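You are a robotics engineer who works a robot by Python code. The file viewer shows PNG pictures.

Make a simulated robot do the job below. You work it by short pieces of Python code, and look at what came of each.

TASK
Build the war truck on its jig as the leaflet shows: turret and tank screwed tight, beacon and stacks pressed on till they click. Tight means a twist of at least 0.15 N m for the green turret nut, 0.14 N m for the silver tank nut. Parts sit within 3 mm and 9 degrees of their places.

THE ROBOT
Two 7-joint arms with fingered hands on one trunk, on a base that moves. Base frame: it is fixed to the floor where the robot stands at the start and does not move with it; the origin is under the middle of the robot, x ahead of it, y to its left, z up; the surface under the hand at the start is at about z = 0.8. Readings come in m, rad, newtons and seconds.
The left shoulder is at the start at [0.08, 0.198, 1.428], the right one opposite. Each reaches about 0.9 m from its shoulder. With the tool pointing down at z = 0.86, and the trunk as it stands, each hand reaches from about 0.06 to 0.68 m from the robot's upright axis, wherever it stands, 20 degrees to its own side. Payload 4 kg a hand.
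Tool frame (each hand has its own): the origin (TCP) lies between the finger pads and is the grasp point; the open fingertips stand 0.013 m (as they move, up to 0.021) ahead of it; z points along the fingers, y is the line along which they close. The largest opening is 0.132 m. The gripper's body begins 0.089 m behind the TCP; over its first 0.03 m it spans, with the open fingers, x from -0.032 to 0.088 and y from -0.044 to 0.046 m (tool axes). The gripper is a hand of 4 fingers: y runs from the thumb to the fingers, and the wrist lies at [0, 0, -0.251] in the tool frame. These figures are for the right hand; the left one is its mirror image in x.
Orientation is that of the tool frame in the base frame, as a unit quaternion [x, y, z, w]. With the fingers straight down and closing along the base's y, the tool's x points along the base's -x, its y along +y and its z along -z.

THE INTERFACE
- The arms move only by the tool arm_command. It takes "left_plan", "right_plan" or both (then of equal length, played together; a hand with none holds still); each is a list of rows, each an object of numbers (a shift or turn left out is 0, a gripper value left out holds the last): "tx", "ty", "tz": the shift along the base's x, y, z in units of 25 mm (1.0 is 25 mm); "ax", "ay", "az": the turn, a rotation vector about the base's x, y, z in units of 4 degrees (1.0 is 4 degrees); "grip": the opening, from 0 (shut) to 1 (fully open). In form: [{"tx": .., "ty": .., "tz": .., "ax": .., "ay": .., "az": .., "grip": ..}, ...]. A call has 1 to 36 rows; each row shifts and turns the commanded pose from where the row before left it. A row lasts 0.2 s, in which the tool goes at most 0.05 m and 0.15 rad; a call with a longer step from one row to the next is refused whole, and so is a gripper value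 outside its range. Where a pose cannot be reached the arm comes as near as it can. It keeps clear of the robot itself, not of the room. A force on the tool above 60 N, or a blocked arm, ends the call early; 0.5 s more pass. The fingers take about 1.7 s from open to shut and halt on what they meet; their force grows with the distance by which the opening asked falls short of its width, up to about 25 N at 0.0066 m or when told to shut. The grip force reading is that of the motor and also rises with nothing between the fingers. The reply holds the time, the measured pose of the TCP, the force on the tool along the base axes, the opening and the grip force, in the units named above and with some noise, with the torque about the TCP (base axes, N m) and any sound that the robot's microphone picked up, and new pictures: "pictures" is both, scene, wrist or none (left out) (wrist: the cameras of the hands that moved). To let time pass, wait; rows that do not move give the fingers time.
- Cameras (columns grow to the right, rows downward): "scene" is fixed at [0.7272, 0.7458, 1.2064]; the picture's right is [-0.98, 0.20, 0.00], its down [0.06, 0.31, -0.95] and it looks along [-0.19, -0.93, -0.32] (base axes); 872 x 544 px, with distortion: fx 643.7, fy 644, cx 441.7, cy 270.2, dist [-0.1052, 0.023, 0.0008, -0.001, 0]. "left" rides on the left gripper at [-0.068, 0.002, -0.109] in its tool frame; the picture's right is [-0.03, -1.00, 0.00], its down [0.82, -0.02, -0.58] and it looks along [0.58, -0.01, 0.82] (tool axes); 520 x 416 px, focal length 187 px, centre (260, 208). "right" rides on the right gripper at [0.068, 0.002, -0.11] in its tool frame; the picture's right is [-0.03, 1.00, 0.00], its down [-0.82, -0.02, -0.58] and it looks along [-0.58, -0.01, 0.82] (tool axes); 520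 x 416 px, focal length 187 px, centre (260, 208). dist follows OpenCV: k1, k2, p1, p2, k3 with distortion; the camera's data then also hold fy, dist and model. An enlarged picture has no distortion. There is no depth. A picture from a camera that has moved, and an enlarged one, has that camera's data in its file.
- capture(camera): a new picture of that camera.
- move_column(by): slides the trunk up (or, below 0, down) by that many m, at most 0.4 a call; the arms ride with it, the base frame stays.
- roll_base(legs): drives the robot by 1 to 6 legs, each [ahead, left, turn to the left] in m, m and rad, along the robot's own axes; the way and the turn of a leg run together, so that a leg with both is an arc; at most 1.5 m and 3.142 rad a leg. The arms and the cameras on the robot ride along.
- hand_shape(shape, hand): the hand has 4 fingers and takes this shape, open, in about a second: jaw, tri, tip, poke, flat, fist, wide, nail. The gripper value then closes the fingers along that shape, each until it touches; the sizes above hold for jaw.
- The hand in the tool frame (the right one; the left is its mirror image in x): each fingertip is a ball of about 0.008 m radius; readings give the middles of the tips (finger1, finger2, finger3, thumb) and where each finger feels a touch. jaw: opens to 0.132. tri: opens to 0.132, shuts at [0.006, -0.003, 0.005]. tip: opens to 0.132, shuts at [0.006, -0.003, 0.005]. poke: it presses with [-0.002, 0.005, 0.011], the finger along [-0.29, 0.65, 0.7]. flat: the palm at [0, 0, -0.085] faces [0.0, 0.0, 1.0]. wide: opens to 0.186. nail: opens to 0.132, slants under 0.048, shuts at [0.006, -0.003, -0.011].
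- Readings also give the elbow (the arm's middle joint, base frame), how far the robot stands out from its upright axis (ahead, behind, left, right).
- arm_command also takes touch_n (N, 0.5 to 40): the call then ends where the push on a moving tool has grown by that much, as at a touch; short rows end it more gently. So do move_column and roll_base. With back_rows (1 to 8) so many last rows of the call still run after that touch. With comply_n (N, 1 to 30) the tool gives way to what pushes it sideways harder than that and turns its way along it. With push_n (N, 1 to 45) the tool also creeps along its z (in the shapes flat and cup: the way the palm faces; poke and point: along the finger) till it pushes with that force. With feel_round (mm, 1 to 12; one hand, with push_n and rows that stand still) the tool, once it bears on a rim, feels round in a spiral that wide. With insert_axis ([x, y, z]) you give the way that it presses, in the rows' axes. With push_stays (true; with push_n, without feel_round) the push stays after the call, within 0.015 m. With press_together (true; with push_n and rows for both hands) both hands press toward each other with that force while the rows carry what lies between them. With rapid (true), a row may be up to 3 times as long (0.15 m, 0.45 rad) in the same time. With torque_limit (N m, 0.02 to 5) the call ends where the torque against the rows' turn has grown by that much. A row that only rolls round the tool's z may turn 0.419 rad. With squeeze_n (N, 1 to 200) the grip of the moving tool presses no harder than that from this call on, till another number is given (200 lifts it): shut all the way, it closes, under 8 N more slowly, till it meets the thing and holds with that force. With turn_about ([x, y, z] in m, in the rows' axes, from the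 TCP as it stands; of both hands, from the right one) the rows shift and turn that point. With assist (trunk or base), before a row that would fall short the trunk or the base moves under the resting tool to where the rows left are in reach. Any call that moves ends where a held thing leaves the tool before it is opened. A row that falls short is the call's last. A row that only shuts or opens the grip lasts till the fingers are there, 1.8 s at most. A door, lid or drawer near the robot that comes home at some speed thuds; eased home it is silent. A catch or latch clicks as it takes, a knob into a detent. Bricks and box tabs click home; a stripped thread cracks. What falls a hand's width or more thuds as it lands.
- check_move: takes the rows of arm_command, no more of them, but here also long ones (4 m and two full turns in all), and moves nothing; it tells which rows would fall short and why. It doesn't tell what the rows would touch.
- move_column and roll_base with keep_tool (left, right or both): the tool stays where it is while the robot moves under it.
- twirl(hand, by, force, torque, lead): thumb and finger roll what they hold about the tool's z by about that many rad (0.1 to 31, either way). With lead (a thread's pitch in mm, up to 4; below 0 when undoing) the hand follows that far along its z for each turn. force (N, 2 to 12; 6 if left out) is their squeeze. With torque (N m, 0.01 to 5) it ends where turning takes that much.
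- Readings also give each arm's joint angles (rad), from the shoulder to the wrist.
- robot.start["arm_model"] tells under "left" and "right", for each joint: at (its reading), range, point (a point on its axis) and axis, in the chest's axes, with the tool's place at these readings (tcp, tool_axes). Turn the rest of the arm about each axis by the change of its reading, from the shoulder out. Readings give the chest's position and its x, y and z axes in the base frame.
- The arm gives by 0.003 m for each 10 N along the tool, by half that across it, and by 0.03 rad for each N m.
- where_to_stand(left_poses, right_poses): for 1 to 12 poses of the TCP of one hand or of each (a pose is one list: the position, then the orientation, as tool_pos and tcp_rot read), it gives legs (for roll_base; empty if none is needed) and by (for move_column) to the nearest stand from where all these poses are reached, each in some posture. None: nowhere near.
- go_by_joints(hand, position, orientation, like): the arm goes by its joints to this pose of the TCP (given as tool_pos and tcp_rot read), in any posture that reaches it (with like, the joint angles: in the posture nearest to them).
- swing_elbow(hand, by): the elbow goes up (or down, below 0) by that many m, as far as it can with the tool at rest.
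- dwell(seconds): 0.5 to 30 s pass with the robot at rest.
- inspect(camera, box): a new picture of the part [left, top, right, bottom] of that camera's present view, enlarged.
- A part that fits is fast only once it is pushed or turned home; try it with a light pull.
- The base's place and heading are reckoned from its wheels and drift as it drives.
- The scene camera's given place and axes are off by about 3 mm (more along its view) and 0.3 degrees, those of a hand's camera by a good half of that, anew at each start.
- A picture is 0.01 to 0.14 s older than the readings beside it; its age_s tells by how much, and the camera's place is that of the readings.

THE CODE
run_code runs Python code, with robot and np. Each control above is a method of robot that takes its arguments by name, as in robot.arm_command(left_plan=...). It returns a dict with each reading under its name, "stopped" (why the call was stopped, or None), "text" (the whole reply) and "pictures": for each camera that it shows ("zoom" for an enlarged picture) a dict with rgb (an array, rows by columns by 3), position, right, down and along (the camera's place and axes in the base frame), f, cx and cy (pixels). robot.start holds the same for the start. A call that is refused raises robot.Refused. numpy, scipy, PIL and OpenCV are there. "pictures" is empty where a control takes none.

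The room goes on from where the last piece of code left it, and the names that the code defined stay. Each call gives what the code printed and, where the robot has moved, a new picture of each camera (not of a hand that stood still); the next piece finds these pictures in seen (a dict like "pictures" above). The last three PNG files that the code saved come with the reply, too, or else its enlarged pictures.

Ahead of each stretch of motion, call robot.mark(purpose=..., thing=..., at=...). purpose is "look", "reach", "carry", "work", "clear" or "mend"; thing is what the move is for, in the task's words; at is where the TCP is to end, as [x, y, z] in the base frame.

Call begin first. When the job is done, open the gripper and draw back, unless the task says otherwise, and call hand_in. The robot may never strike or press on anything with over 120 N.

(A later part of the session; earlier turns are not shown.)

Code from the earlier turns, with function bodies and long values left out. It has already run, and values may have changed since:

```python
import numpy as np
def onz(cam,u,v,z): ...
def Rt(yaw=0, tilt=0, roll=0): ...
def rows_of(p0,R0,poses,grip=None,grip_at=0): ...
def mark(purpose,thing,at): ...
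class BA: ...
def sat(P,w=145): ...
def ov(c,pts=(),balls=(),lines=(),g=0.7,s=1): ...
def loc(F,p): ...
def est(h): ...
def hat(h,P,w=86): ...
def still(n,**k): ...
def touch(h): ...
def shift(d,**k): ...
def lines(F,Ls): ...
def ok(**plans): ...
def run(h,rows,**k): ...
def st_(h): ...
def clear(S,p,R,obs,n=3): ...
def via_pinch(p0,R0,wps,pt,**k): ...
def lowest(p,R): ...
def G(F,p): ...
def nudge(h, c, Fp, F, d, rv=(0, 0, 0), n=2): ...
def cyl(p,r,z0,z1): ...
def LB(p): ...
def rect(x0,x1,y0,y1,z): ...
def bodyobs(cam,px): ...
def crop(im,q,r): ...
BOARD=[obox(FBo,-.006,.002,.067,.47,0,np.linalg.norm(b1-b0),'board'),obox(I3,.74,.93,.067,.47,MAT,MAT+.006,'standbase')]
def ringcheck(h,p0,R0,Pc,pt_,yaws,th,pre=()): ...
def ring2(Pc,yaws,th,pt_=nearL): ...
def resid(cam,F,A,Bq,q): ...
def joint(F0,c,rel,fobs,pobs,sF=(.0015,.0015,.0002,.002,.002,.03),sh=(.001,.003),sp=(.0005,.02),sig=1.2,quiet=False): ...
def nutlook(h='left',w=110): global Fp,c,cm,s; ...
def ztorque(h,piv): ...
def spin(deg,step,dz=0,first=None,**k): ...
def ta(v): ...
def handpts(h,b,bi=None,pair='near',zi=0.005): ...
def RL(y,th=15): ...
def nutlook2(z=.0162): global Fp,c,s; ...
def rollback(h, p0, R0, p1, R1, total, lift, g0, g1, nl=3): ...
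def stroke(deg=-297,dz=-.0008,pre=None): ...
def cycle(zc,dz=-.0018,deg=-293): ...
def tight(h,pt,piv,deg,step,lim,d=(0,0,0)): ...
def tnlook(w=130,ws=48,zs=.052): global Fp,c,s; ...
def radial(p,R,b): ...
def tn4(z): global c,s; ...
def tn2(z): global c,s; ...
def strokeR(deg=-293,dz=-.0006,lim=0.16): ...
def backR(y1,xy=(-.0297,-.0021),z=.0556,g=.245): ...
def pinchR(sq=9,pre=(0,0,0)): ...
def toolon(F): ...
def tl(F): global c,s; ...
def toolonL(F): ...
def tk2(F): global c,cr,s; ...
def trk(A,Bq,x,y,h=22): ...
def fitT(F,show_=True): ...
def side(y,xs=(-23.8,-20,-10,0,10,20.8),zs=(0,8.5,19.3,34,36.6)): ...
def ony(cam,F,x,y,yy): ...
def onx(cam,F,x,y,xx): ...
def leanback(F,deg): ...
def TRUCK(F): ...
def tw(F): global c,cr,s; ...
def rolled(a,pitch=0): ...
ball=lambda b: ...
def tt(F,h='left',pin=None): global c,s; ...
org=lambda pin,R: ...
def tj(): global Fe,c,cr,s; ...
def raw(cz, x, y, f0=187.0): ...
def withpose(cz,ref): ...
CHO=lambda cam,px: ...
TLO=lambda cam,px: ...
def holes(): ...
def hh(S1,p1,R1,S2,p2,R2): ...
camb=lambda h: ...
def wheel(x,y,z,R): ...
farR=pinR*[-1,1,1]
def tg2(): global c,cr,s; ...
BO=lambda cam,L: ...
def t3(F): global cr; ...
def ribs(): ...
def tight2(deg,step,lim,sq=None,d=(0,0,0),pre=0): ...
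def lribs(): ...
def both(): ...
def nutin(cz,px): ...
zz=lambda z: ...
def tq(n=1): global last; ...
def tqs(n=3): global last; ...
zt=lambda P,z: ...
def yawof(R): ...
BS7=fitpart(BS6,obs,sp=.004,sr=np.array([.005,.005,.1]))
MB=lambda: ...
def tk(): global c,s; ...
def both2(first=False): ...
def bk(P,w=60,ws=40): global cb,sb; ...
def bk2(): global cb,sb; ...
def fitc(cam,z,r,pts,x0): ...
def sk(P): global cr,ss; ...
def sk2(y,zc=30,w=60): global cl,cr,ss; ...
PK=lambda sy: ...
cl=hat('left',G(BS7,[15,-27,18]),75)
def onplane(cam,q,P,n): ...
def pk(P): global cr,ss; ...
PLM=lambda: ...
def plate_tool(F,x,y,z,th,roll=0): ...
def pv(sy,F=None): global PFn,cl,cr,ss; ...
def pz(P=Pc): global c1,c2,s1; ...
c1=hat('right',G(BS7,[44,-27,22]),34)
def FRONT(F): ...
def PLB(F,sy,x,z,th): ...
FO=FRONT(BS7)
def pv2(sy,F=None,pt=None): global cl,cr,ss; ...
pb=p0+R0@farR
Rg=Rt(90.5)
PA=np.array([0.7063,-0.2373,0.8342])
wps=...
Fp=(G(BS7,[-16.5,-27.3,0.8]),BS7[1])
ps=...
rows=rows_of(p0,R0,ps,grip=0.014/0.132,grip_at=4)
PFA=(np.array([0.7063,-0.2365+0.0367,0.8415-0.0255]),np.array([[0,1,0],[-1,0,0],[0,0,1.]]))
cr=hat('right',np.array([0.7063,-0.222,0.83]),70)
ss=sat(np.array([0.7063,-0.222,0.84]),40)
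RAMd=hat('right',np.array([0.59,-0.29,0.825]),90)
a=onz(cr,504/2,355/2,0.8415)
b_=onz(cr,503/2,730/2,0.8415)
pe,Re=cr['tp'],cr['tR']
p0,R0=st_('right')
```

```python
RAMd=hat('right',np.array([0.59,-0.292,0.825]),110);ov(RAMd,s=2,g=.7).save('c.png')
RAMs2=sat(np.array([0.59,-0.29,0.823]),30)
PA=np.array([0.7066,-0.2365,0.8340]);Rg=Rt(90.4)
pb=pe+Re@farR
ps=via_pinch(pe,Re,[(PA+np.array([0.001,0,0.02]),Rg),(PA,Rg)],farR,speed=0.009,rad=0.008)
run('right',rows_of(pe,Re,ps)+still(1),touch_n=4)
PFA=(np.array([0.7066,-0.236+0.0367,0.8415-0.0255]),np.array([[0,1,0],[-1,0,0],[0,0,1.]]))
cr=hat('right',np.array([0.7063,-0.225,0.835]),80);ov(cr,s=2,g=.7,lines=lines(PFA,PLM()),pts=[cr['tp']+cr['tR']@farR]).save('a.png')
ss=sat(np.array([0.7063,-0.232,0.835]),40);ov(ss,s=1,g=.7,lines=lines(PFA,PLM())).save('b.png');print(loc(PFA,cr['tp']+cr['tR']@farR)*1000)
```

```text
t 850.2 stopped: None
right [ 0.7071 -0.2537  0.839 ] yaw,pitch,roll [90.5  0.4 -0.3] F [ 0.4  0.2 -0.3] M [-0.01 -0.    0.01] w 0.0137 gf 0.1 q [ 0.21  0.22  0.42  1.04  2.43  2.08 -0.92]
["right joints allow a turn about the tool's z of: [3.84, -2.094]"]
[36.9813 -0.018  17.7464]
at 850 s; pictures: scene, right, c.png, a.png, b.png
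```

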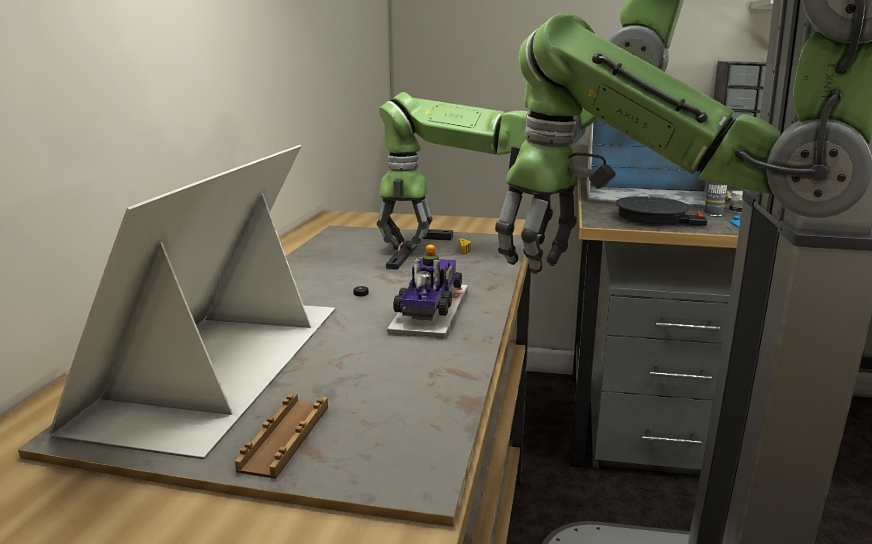

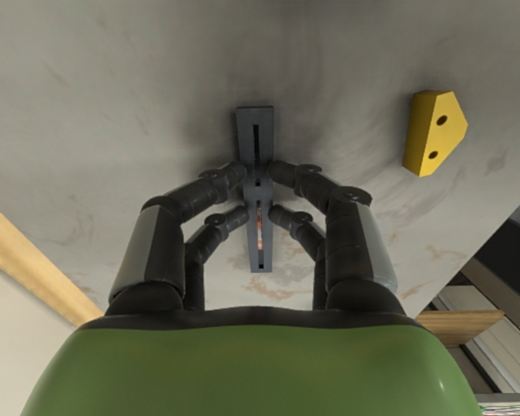

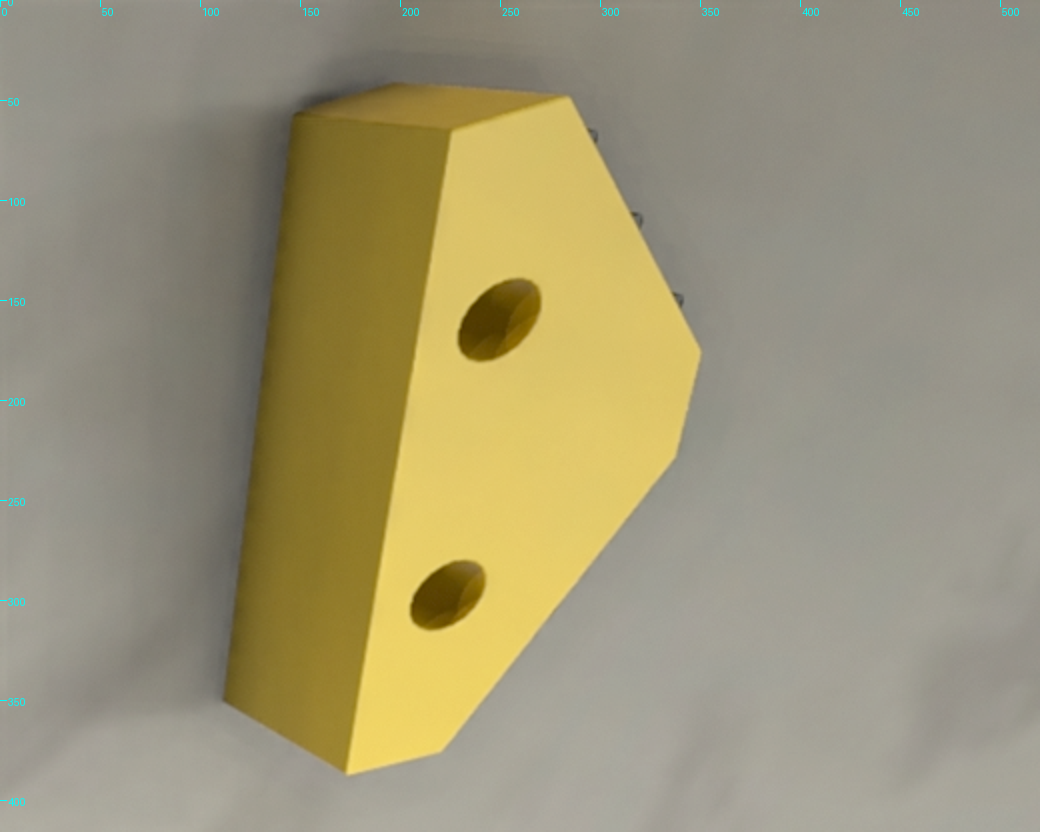

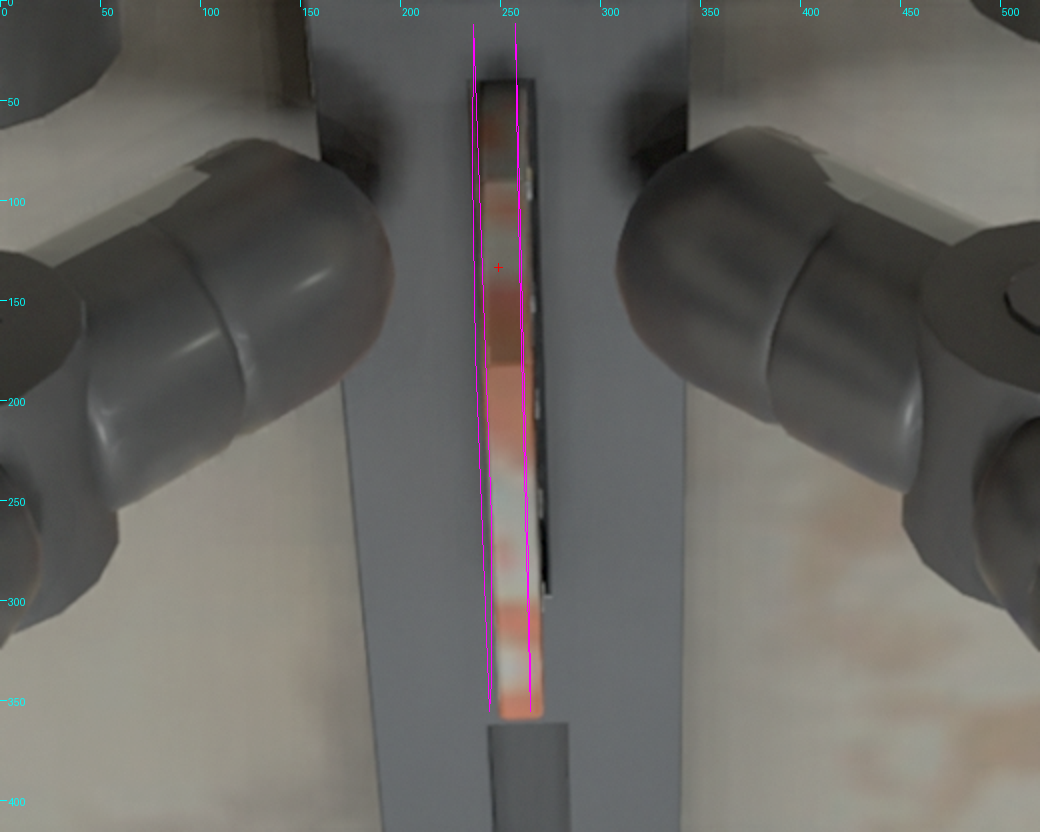

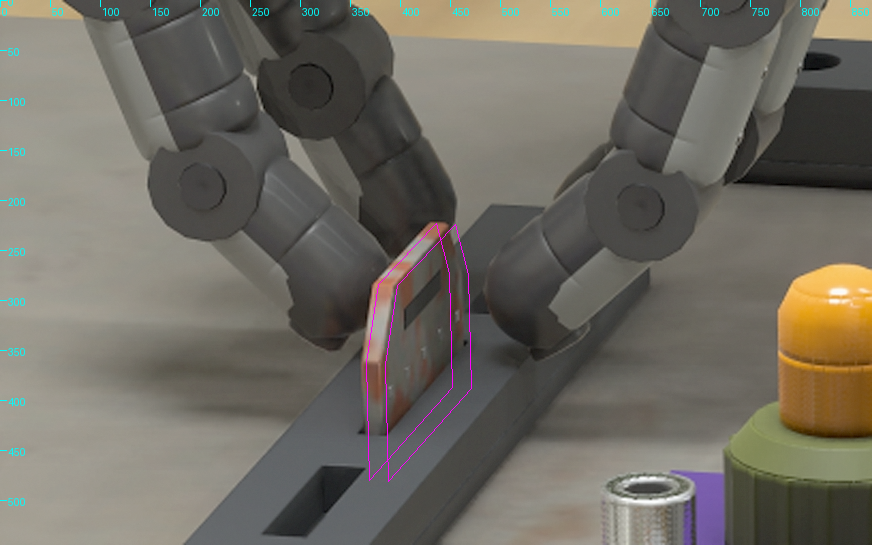

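```python
run('right',still(1,grip=0.0)+still(4),squeeze_n=4)
touch('right')
cr=hat('right',np.array([0.7063,-0.225,0.835]),80);ov(cr,s=2,g=.7,lines=lines(PFA,PLM()),pts=[cr['tp']+cr['tR']@farR]).save('a.png')
ss=sat(np.array([0.7063,-0.232,0.835]),40);ov(ss,s=1,g=.7,lines=lines(PFA,PLM())).save('b.png');print(loc(PFA,cr['tp']+cr['tR']@farR)*1000)
for yy in(29.5,27.3):
    for z in(22,12,1):
        p,R=plate_tool(BS7,8,yy,z,23,-2)
        print(yy,z,(loc(BS7,p+R@farR)*1000).round(1),clear(handpts('right',.0085),p,R,FO+BOARD if isinstance(BOARD,list) else FO+[BOARD],3))
```

```text
t 851.8 stopped: None
right [ 0.7071 -0.2537  0.8392] yaw,pitch,roll [90.4  0.3 -0.1] F [ 0.2 -1.2  0.5] M [-0.04  0.01  0.01] w 0.0 gf 4.0 q [ 0.21  0.22  0.42  1.04  2.43  2.08 -0.92]
["right joints allow a turn about the tool's z of: [3.84, -2.094]"]
[[0.0174, 0.0073, 0.0058], [-0.0178, 0.0077, 0.0051], [-0.0187, -0.0069, 0.0065], [0.0183, -0.005, 0.0041]] ['right_touch: [-, [-0.0189, 0.0017, 0.0053], [-0.0181, -0.0012, 0.0056], -]']
[37.0148 -0.0148 17.9592]
29.5 22 [34.7 30.9 52.6] [(np.float64(11.7), 'beacon', [-18.0, 32.0, -20.0]), (np.float64(13.0), 'nut', [-18.0, 20.0, -2.0]), (np.float64(13.5), 'roof', [-18.0, 8.0, 5.0])]
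29.5 12 [34.7 30.9 42.6] [(np.float64(7.2), 'pillar', [-18.0, 8.0, 5.0]), (np.float64(7.3), 'pillar', [-18.0, 8.0, 5.0]), (np.float64(7.3), 'pillar', [-18.0, 8.0, 5.0])]
29.5 1 [34.7 30.9 31.6] [(np.float64(0.4), 'pillar', [-18.0, 8.0, 5.0]), (np.float64(0.5), 'pillar', [-18.0, 8.0, 5.0]), (np.float64(0.6), 'pillar', [-18.0, 8.0, 5.0])]
27.3 22 [34.7 28.7 52.6] [(np.float64(11.7), 'beacon', [-18.0, 32.0, -20.0]), (np.float64(13.0), 'nut', [-18.0, 17.0, -0.0]), (np.float64(13.5), 'roof', [-18.0, 8.0, 5.0])]
27.3 12 [34.7 28.7 42.6] [(np.float64(7.3), 'roof', [-18.0, 8.0, 5.0]), (np.float64(7.4), 'pillar', [-18.0, 8.0, 5.0]), (np.float64(7.4), 'pillar', [-18.0, 8.0, 5.0])]
27.3 1 [34.7 28.7 31.6] [(np.float64(0.7), 'pillar', [-18.0, 8.0, 5.0]), (np.float64(0.7), 'pillar', [-18.0, 8.0, 5.0]), (np.float64(0.8), 'pillar', [-18.0, 8.0, 5.0])]
at 852 s; pictures: scene, right, a.png, b.png
```

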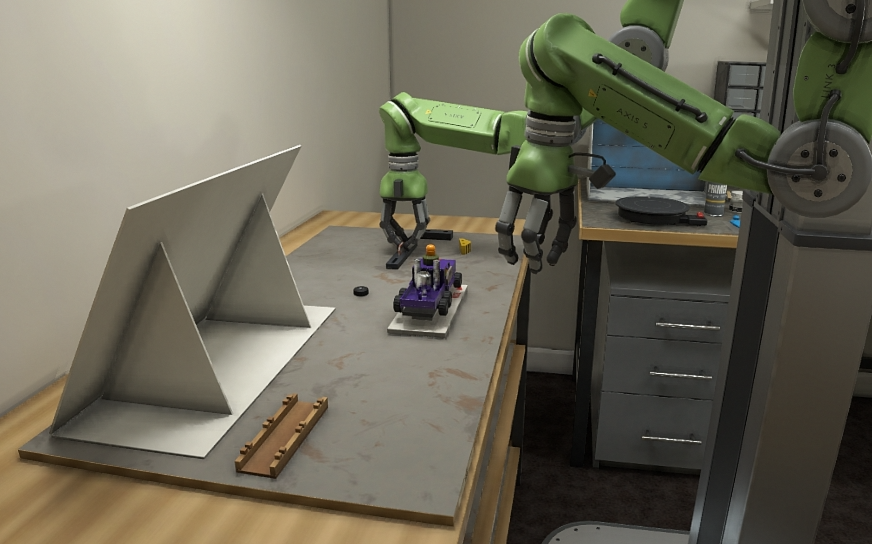

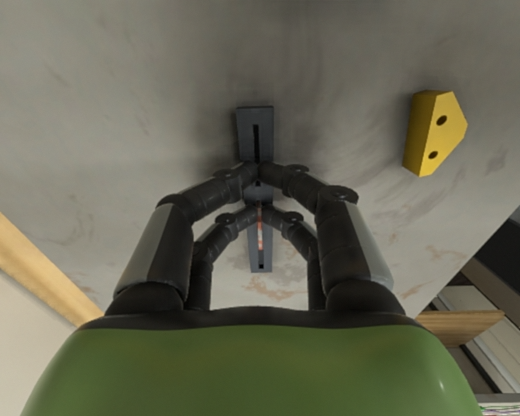

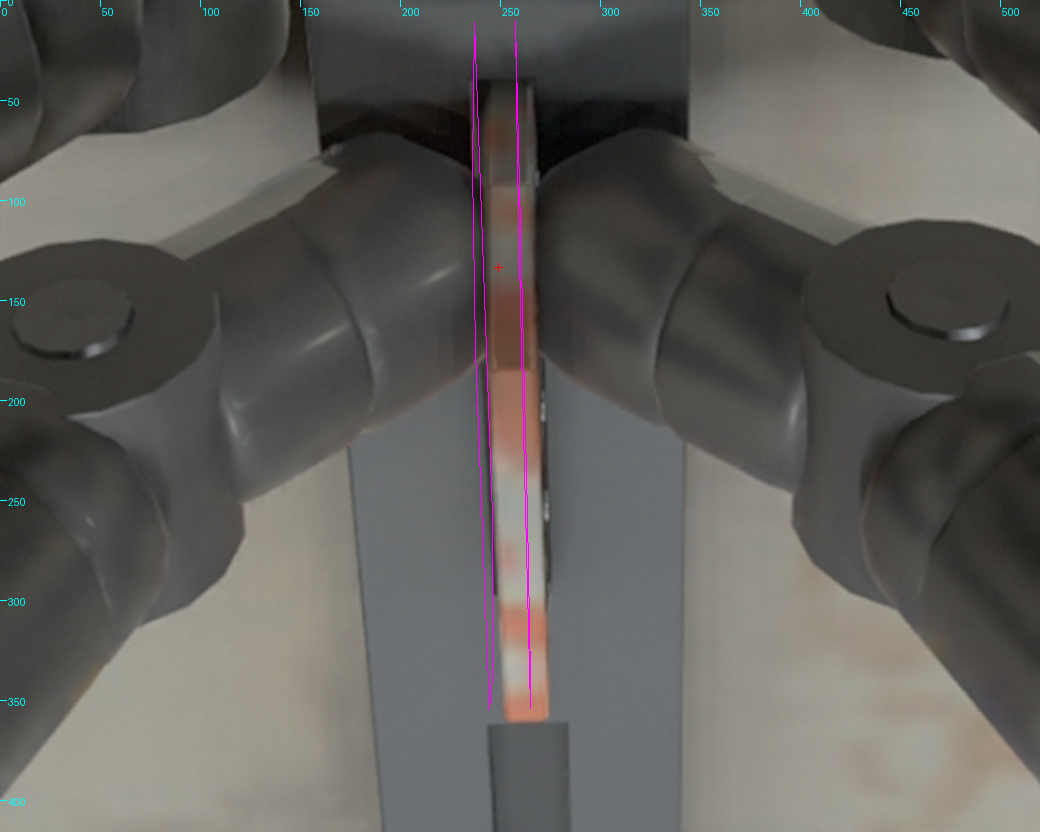

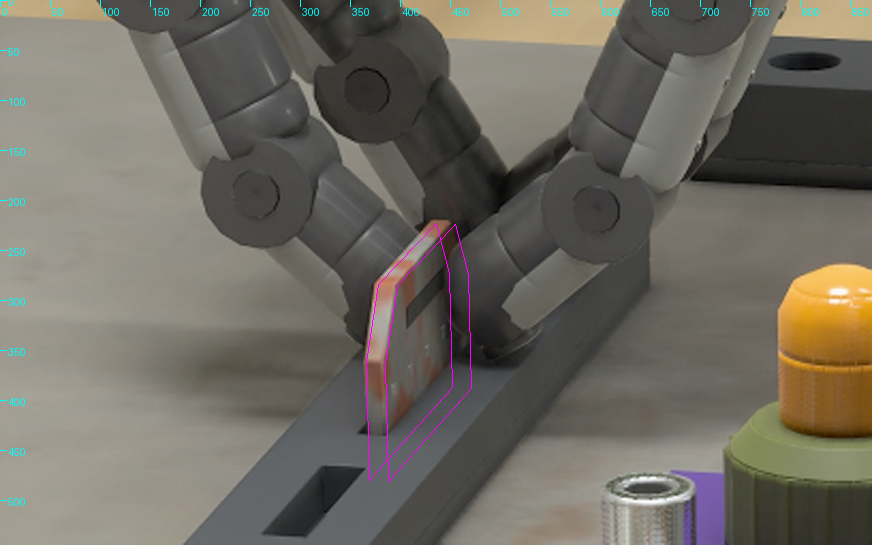

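```python
PFt=(cr['tR'].T@(PFA[0]+np.array([-0.0009,0,0])-cr['tp']),cr['tR'].T@PFA[1]);print(PFt)
p0,R0=st_('right');pb=p0+R0@farR
ph,Rh=plate_tool(BS7,7.5,31.0,20,23,-1.5)
wps=[(pb+np.array([0,0,0.016]),R0),(pb+np.array([-0.01,0.03,0.055]),R0),(ph+Rh@farR+BS7[1]@np.array([0.02,0.016,0.016]),Rh),(ph+Rh@farR,Rh)]
ps=[(p0+np.array([0,0,z]),R0) for z in(0.002,0.006,0.011)]
ps+=via_pinch(ps[-1][0],R0,wps,farR,speed=0.02,wspeed=0.1,rad=0.025)
PS=[(PFt[0]+PFt[1]@np.array([x,0,z])/1e3,.0014) for x in np.linspace(0,43.4,10) for z in(0,16.5)]
for i,(p,R) in enumerate(ps): print(i,(loc(BS7,p+R@farR)*1000).round(1),clear(handpts('right',.0085),p,R,FO,1),clear(PS,p,R,FO,1))
mark('carry','armour plate',plate_tool(BS7,8,28.5,1,23)[0])
run('right',rows_of(p0,R0,ps)+still(1))
pv(1)
```

```text
(array([-0.055 ,  0.0005,  0.0229]), array([[ 1.    ,  0.0077,  0.0012],
       [ 0.0077, -1.    ,  0.0056],
       [ 0.0013, -0.0056, -1.    ]]))
0 [273.6 119.7 -18.6] [(np.float64(195.4), 'sides', [-18.0, 38.0, -34.0])] [(np.float64(184.8), 'sides', [-55.0, 1.0, 6.0])]
1 [273.6 119.6 -14.6] [(np.float64(195.4), 'sides', [-18.0, 38.0, -34.0])] [(np.float64(184.4), 'sides', [-55.0, 1.0, 6.0])]
2 [273.6 119.6  -9.6] [(np.float64(195.6), 'sides', [-18.0, 38.0, -34.0])] [(np.float64(184.1), 'sides', [-55.0, 1.0, 6.0])]
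3 [273.  119.4  -4.1] [(np.float64(195.3), 'sides', [-18.0, 38.0, -34.0])] [(np.float64(183.2), 'sides', [-55.0, 1.0, 6.0])]
4 [265.1 116.7   6.6] [(np.float64(188.1), 'sides', [-18.0, 38.0, -34.0])] [(np.float64(174.9), 'sides', [-55.0, 1.0, 6.0])]
5 [253.6 112.8  20.9] [(np.float64(178.1), 'sides', [-18.0, 34.0, -25.0])] [(np.float64(163.1), 'sides', [-55.0, 1.0, 6.0])]
6 [239.2 108.   32. ] [(np.float64(164.8), 'sides', [-18.0, 30.0, -15.0])] [(np.float64(148.8), 'sides', [-55.0, 1.0, 23.0])]
7 [222.4 102.5  38.1] [(np.float64(148.4), 'sides', [-18.0, 28.0, -11.0])] [(np.float64(132.1), 'sides', [-55.0, 1.0, 23.0])]
8 [204.7  96.9  41.2] [(np.float64(130.7), 'sides', [-18.0, 26.0, -6.0])] [(np.float64(115.0), 'sides', [-55.0, 1.0, 23.0])]
9 [187.1  91.2  44.2] [(np.float64(113.2), 'sides', [-18.0, 26.0, -6.0])] [(np.float64(98.3), 'sides', [-55.0, 1.0, 23.0])]
10 [169.4  85.5  47.2] [(np.float64(96.4), 'sides', [-18.0, 26.0, -6.0])] [(np.float64(82.1), 'sides', [-55.0, 1.0, 23.0])]
11 [151.7  79.9  50.3] [(np.float64(80.5), 'sides', [-18.0, 26.0, -6.0])] [(np.float64(66.8), 'sides', [-55.0, 1.0, 23.0])]
12 [134.   74.2  53.3] [(np.float64(66.2), 'sides', [-18.0, 26.0, -6.0])] [(np.float64(53.1), 'sides', [-55.0, 1.0, 23.0])]
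13 [116.4  68.5  56.3] [(np.float64(54.4), 'sides', [-18.0, 23.0, -4.0])] [(np.float64(40.8), 'fwheels', [-55.0, 1.0, 23.0])]
14 [98.7 62.9 59.4] [(np.float64(44.4), 'sides', [-21.0, 14.0, 11.0])] [(np.float64(31.8), 'fwheels', [-55.0, 1.0, 23.0])]
15 [81.  57.2 62.4] [(np.float64(39.3), 'sides', [-21.0, 14.0, 11.0])] [(np.float64(29.2), 'fwheels', [-55.0, 1.0, 23.0])]
16 [63.4 51.3 65.1] [(np.float64(39.3), 'sides', [-21.0, 10.0, 13.0])] [(np.float64(25.8), 'pillar', [-55.0, 1.0, 23.0])]
17 [47.4 42.8 61. ] [(np.float64(27.2), 'beacon', [-18.0, 32.0, -20.0])] [(np.float64(15.0), 'pillar', [-55.0, 1.0, 23.0])]
18 [38.3 35.7 53.9] [(np.float64(15.3), 'beacon', [-18.0, 32.0, -20.0])] [(np.float64(7.9), 'pillar', [-41.0, 1.0, 23.0])]
19 [34.6 32.7 51. ] [(np.float64(10.7), 'beacon', [-18.0, 32.0, -20.0])] [(np.float64(4.1), 'sides', [-55.0, 1.0, 23.0])]
t 856.8 stopped: None
right [ 0.6197 -0.0122  0.9171] yaw,pitch,roll [ 91.2   1.6 -23.5] F [-0.2 -0.3 -1.8] M [0.   0.   0.02] w 0.0 gf 4.1 q [-0.56 -0.01  0.86  0.93  1.65  2.68 -0.69]
["right joints allow a turn about the tool's z of: [3.84, -2.793]"]
corner [ 7.7 30.4 20.2] ball [34.7 32.  51.2]
at 857 s; pictures: scene, right, a.png, b.png, c.png
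```

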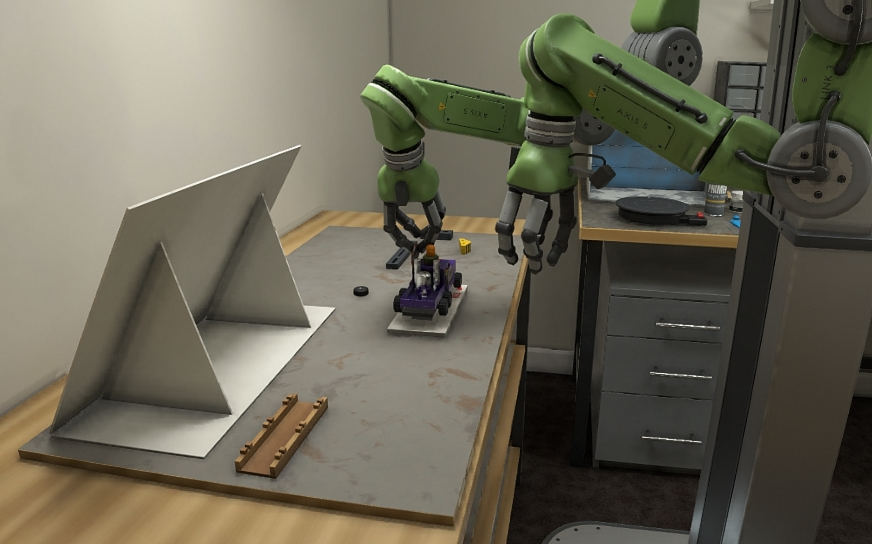

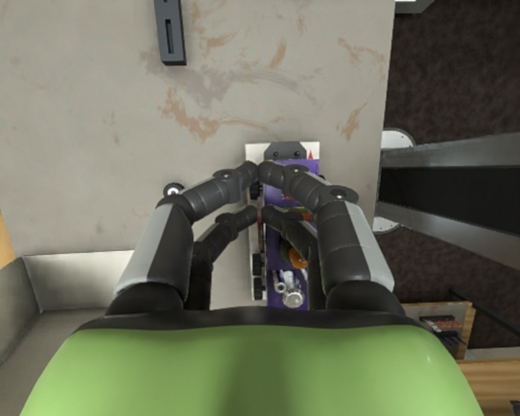

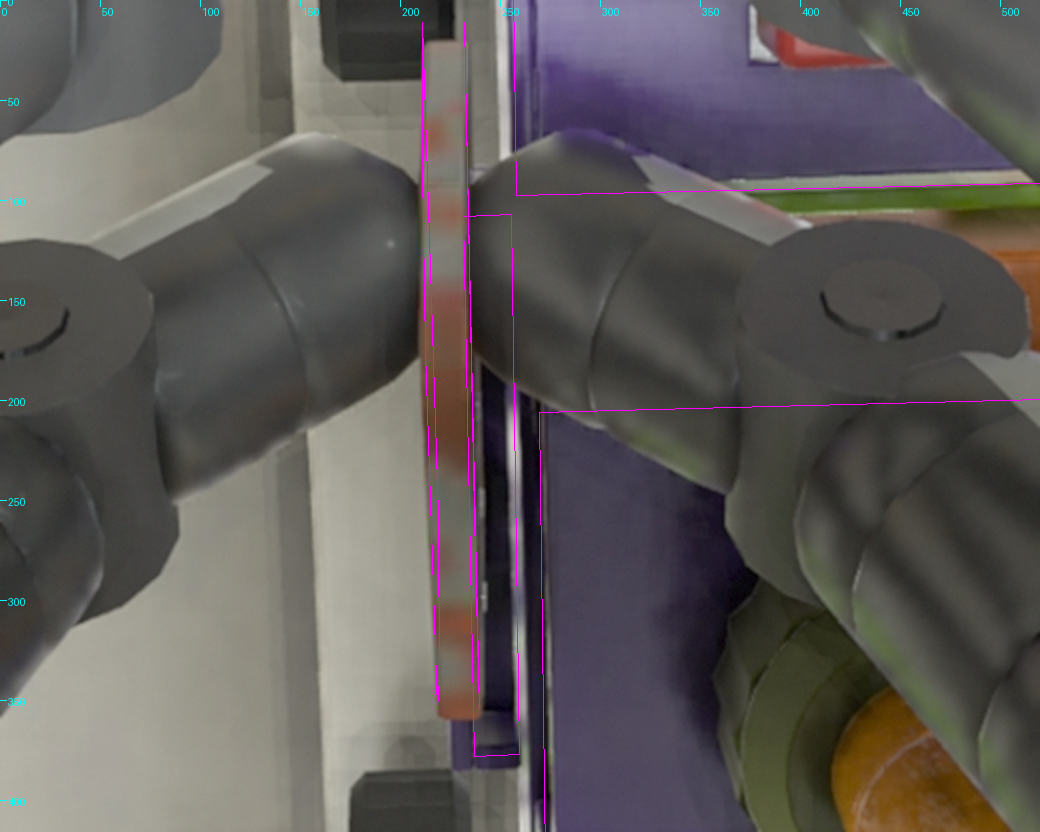

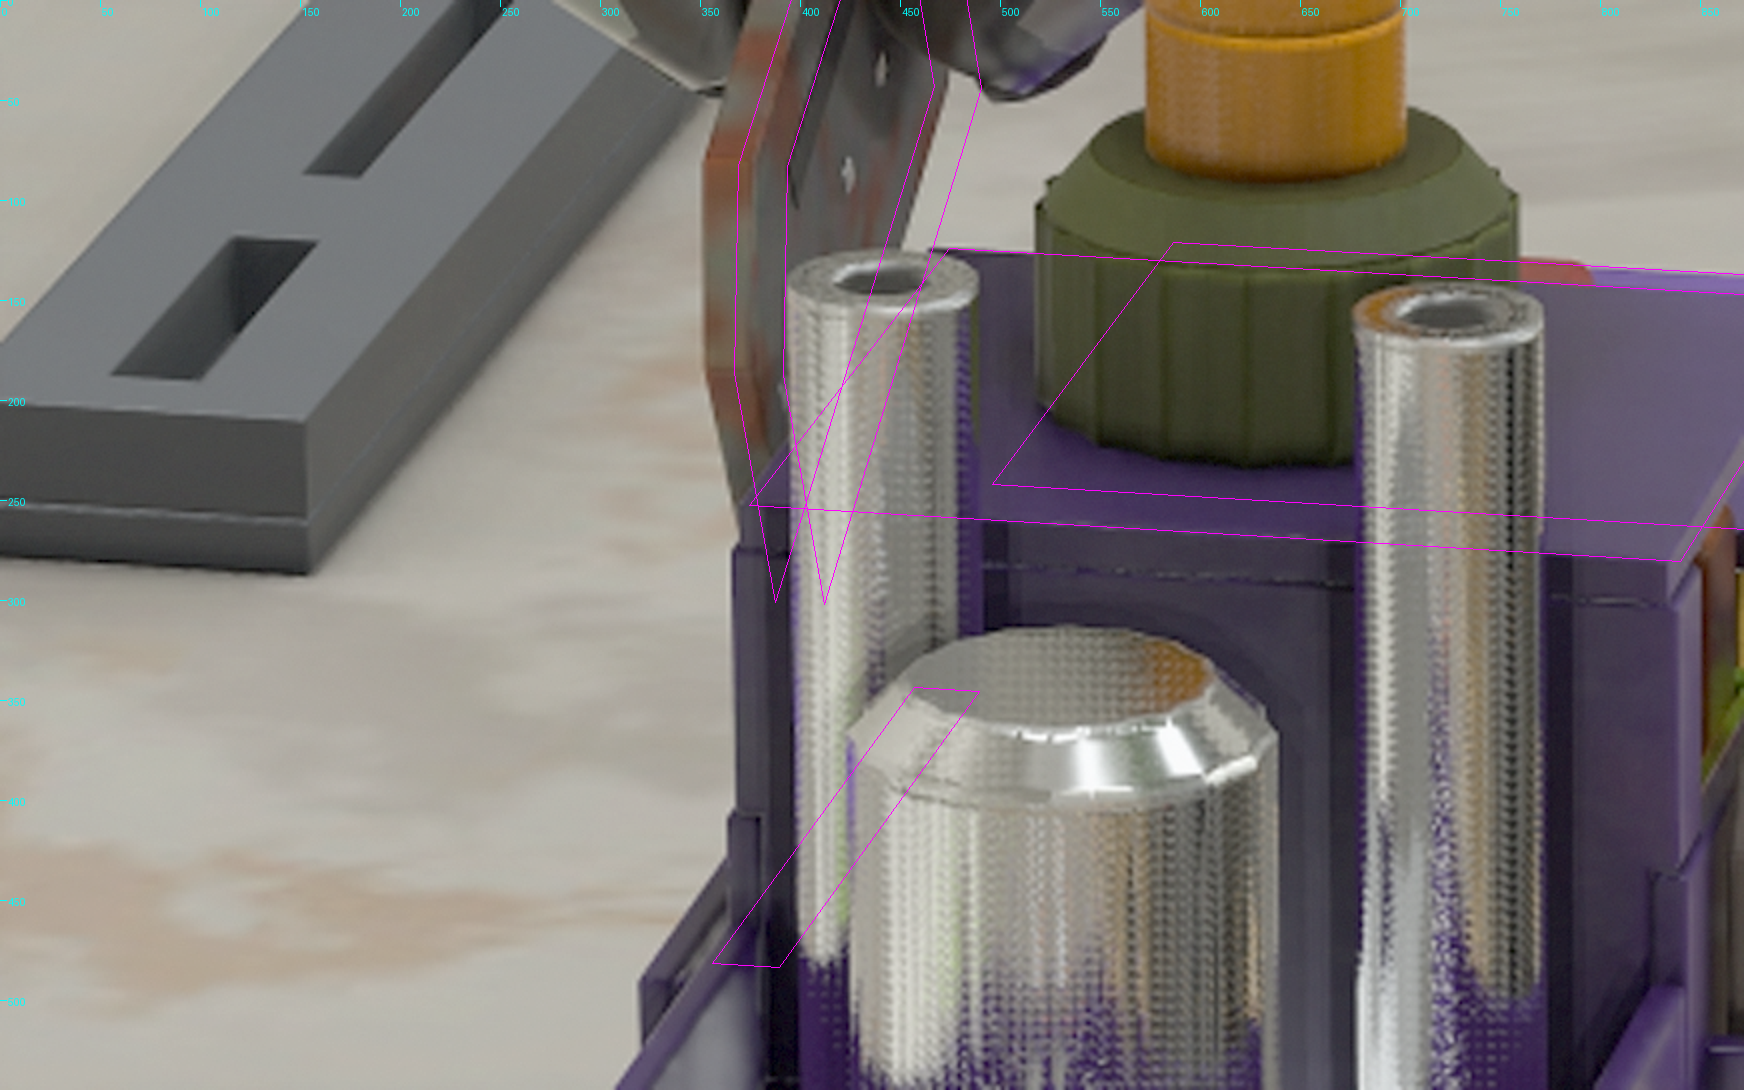

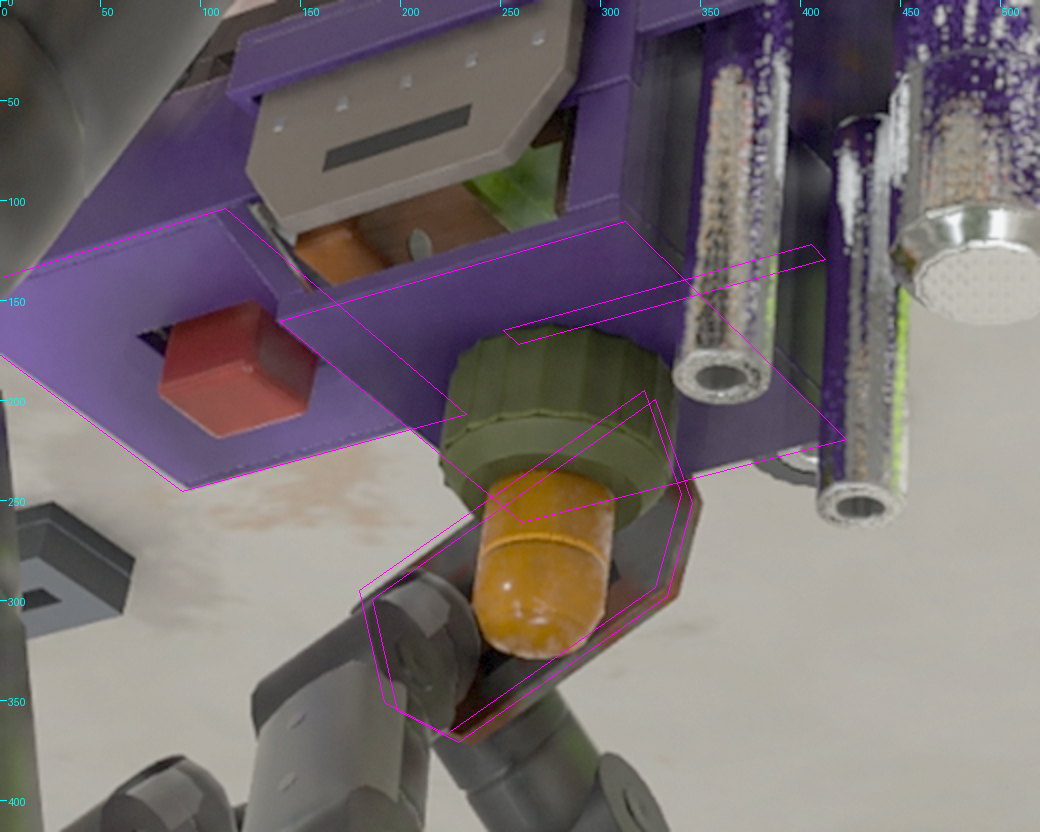

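```python
p0,R0=st_('right')
D=lambda *a:BS7[1]@np.array(a)/1e3
run('right',[shift(D(0.2,-0.6,-2)),shift(D(0.3,-0.9,-2.5)),shift(D(0.2,-0.8,-2.5)),shift(D(0,-0.5,-2))]+still(1),touch_n=3)
def pzA():
    global cr,ss,cl,c1,PFn
    pv(1)
    c1=hat('right',G(BS7,[4,27,12]),34);ov(c1,s=2,g=.45).save('c.png')
pzA()
```

```text
t 858.1 stopped: None
right [ 0.6174 -0.0134  0.9075] yaw,pitch,roll [ 91.2   1.6 -23.5] F [ 0.2  0.3 -0.5] M [0.02 0.01 0.03] w 0.0 gf 4.3 q [-0.56 -0.    0.82  0.95  1.68  2.65 -0.66]
["right joints allow a turn about the tool's z of: [3.84, -2.793]"]
corner [ 8.9 28.6 11.3] ball [35.9 30.3 42.3]
at 858 s; pictures: scene, right, a.png, b.png, c.png
```

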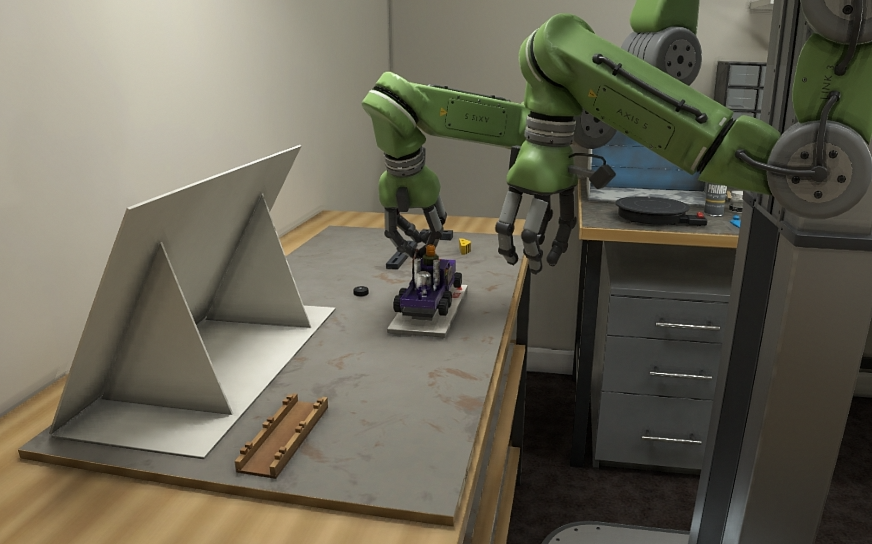

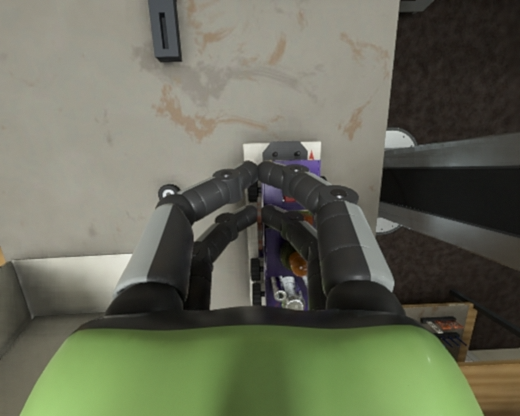

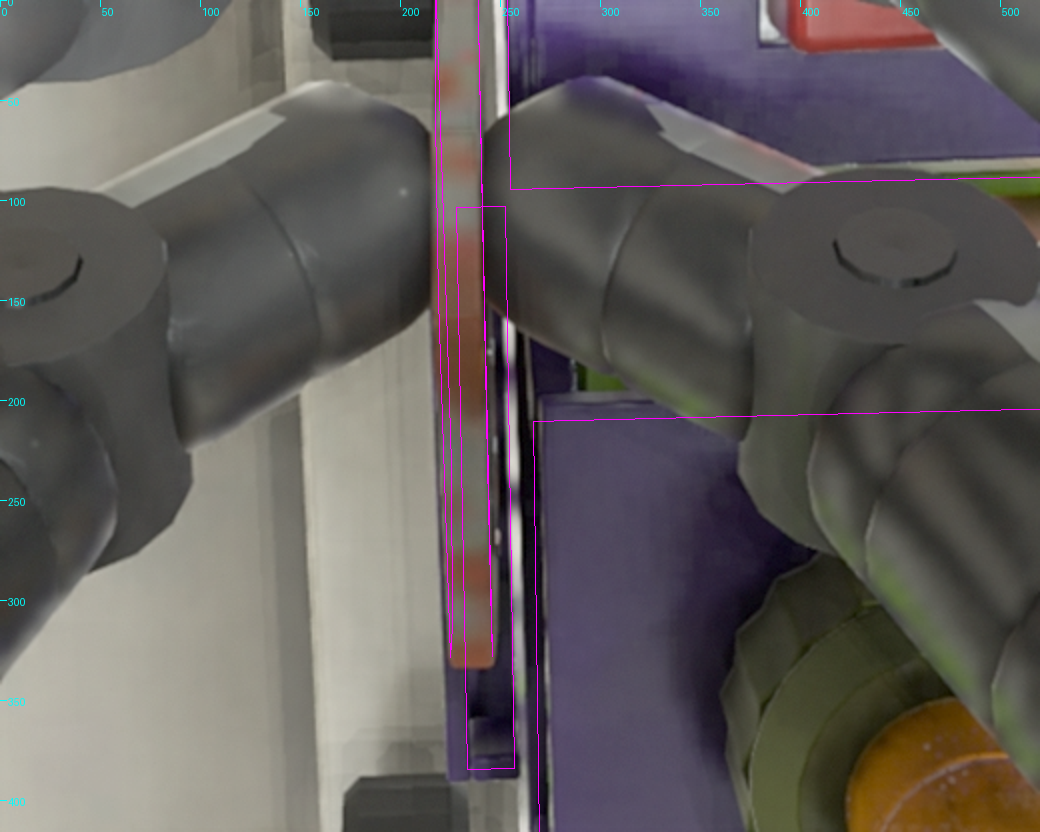

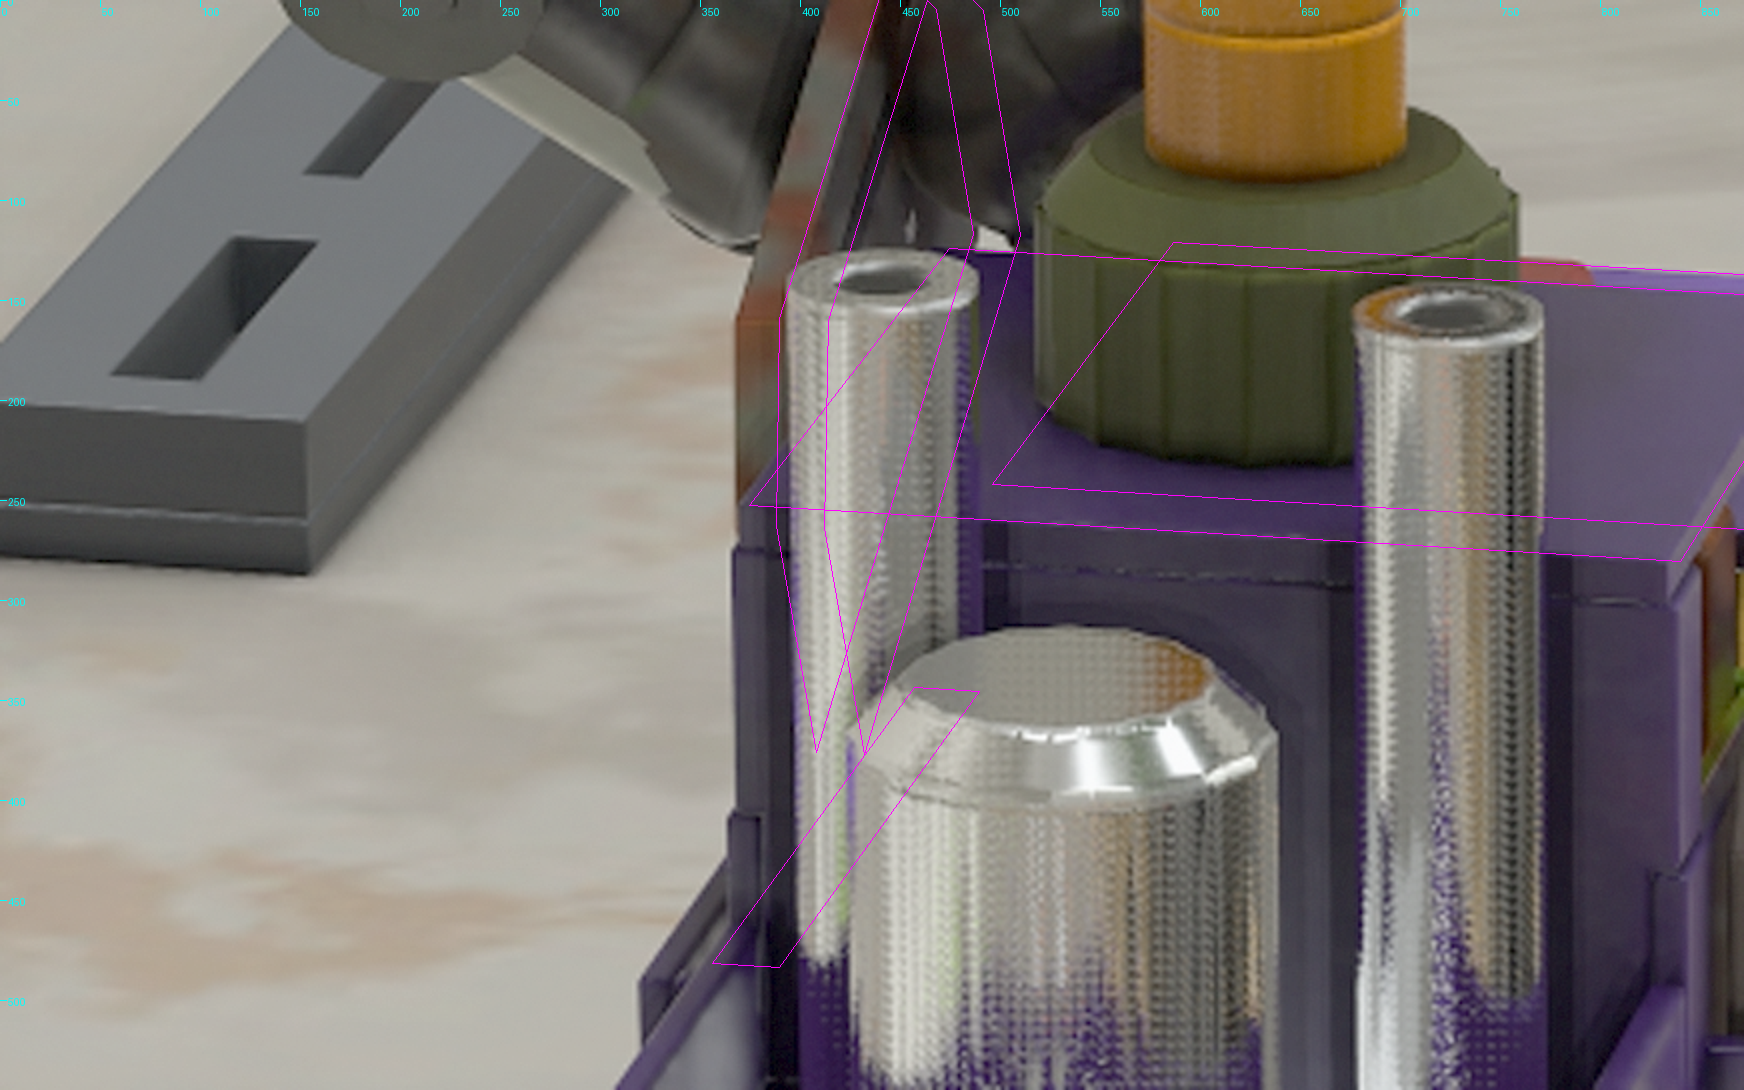

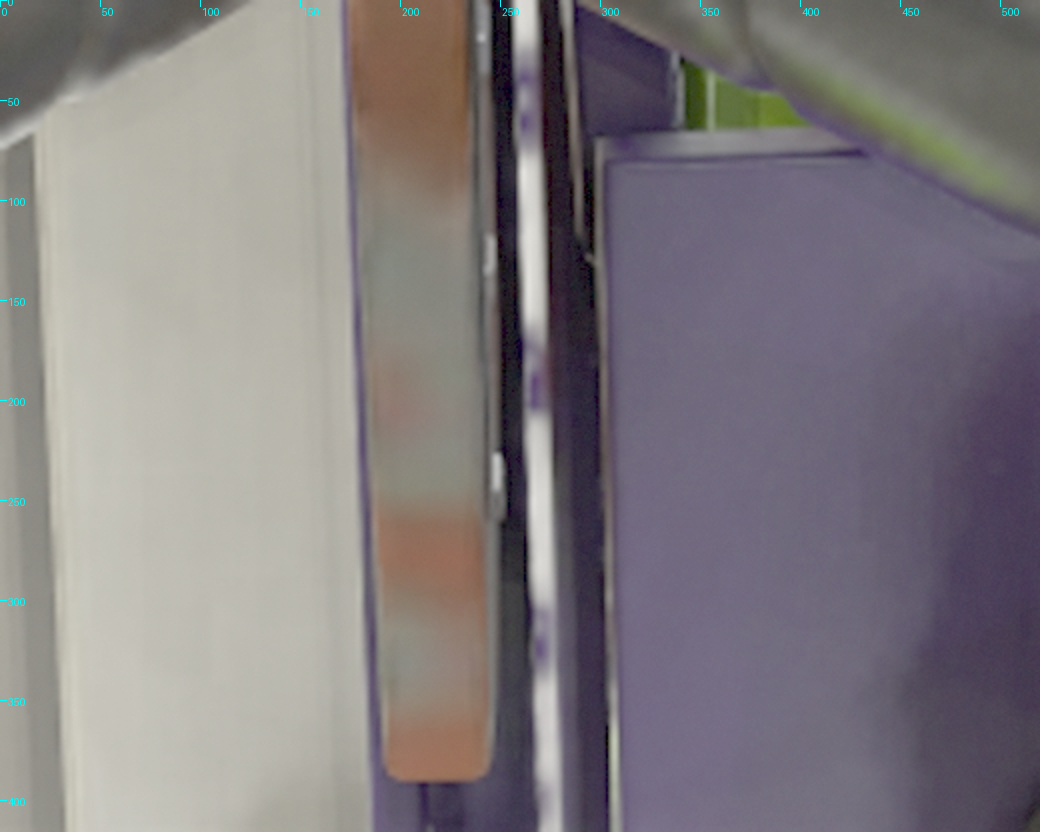

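```python
run('right',[shift(D(0,-0.7,-0.5)),shift(D(0,-0.7,-0.5))]+still(1),touch_n=3)
pzA()
```

```text
t 858.9 stopped: None
right [ 0.6163 -0.012   0.9063] yaw,pitch,roll [ 91.2   1.6 -23.5] F [-0.1  0.2 -0.6] M [-0.01  0.02  0.02] w 0.0 gf 3.9 q [-0.57 -0.    0.82  0.95  1.68  2.65 -0.65]
["right joints allow a turn about the tool's z of: [3.84, -2.793]"]
corner [ 7.5 27.4  9.6] ball [34.5 29.1 40.6]
at 859 s; pictures: scene, a.png, b.png, c.png
```

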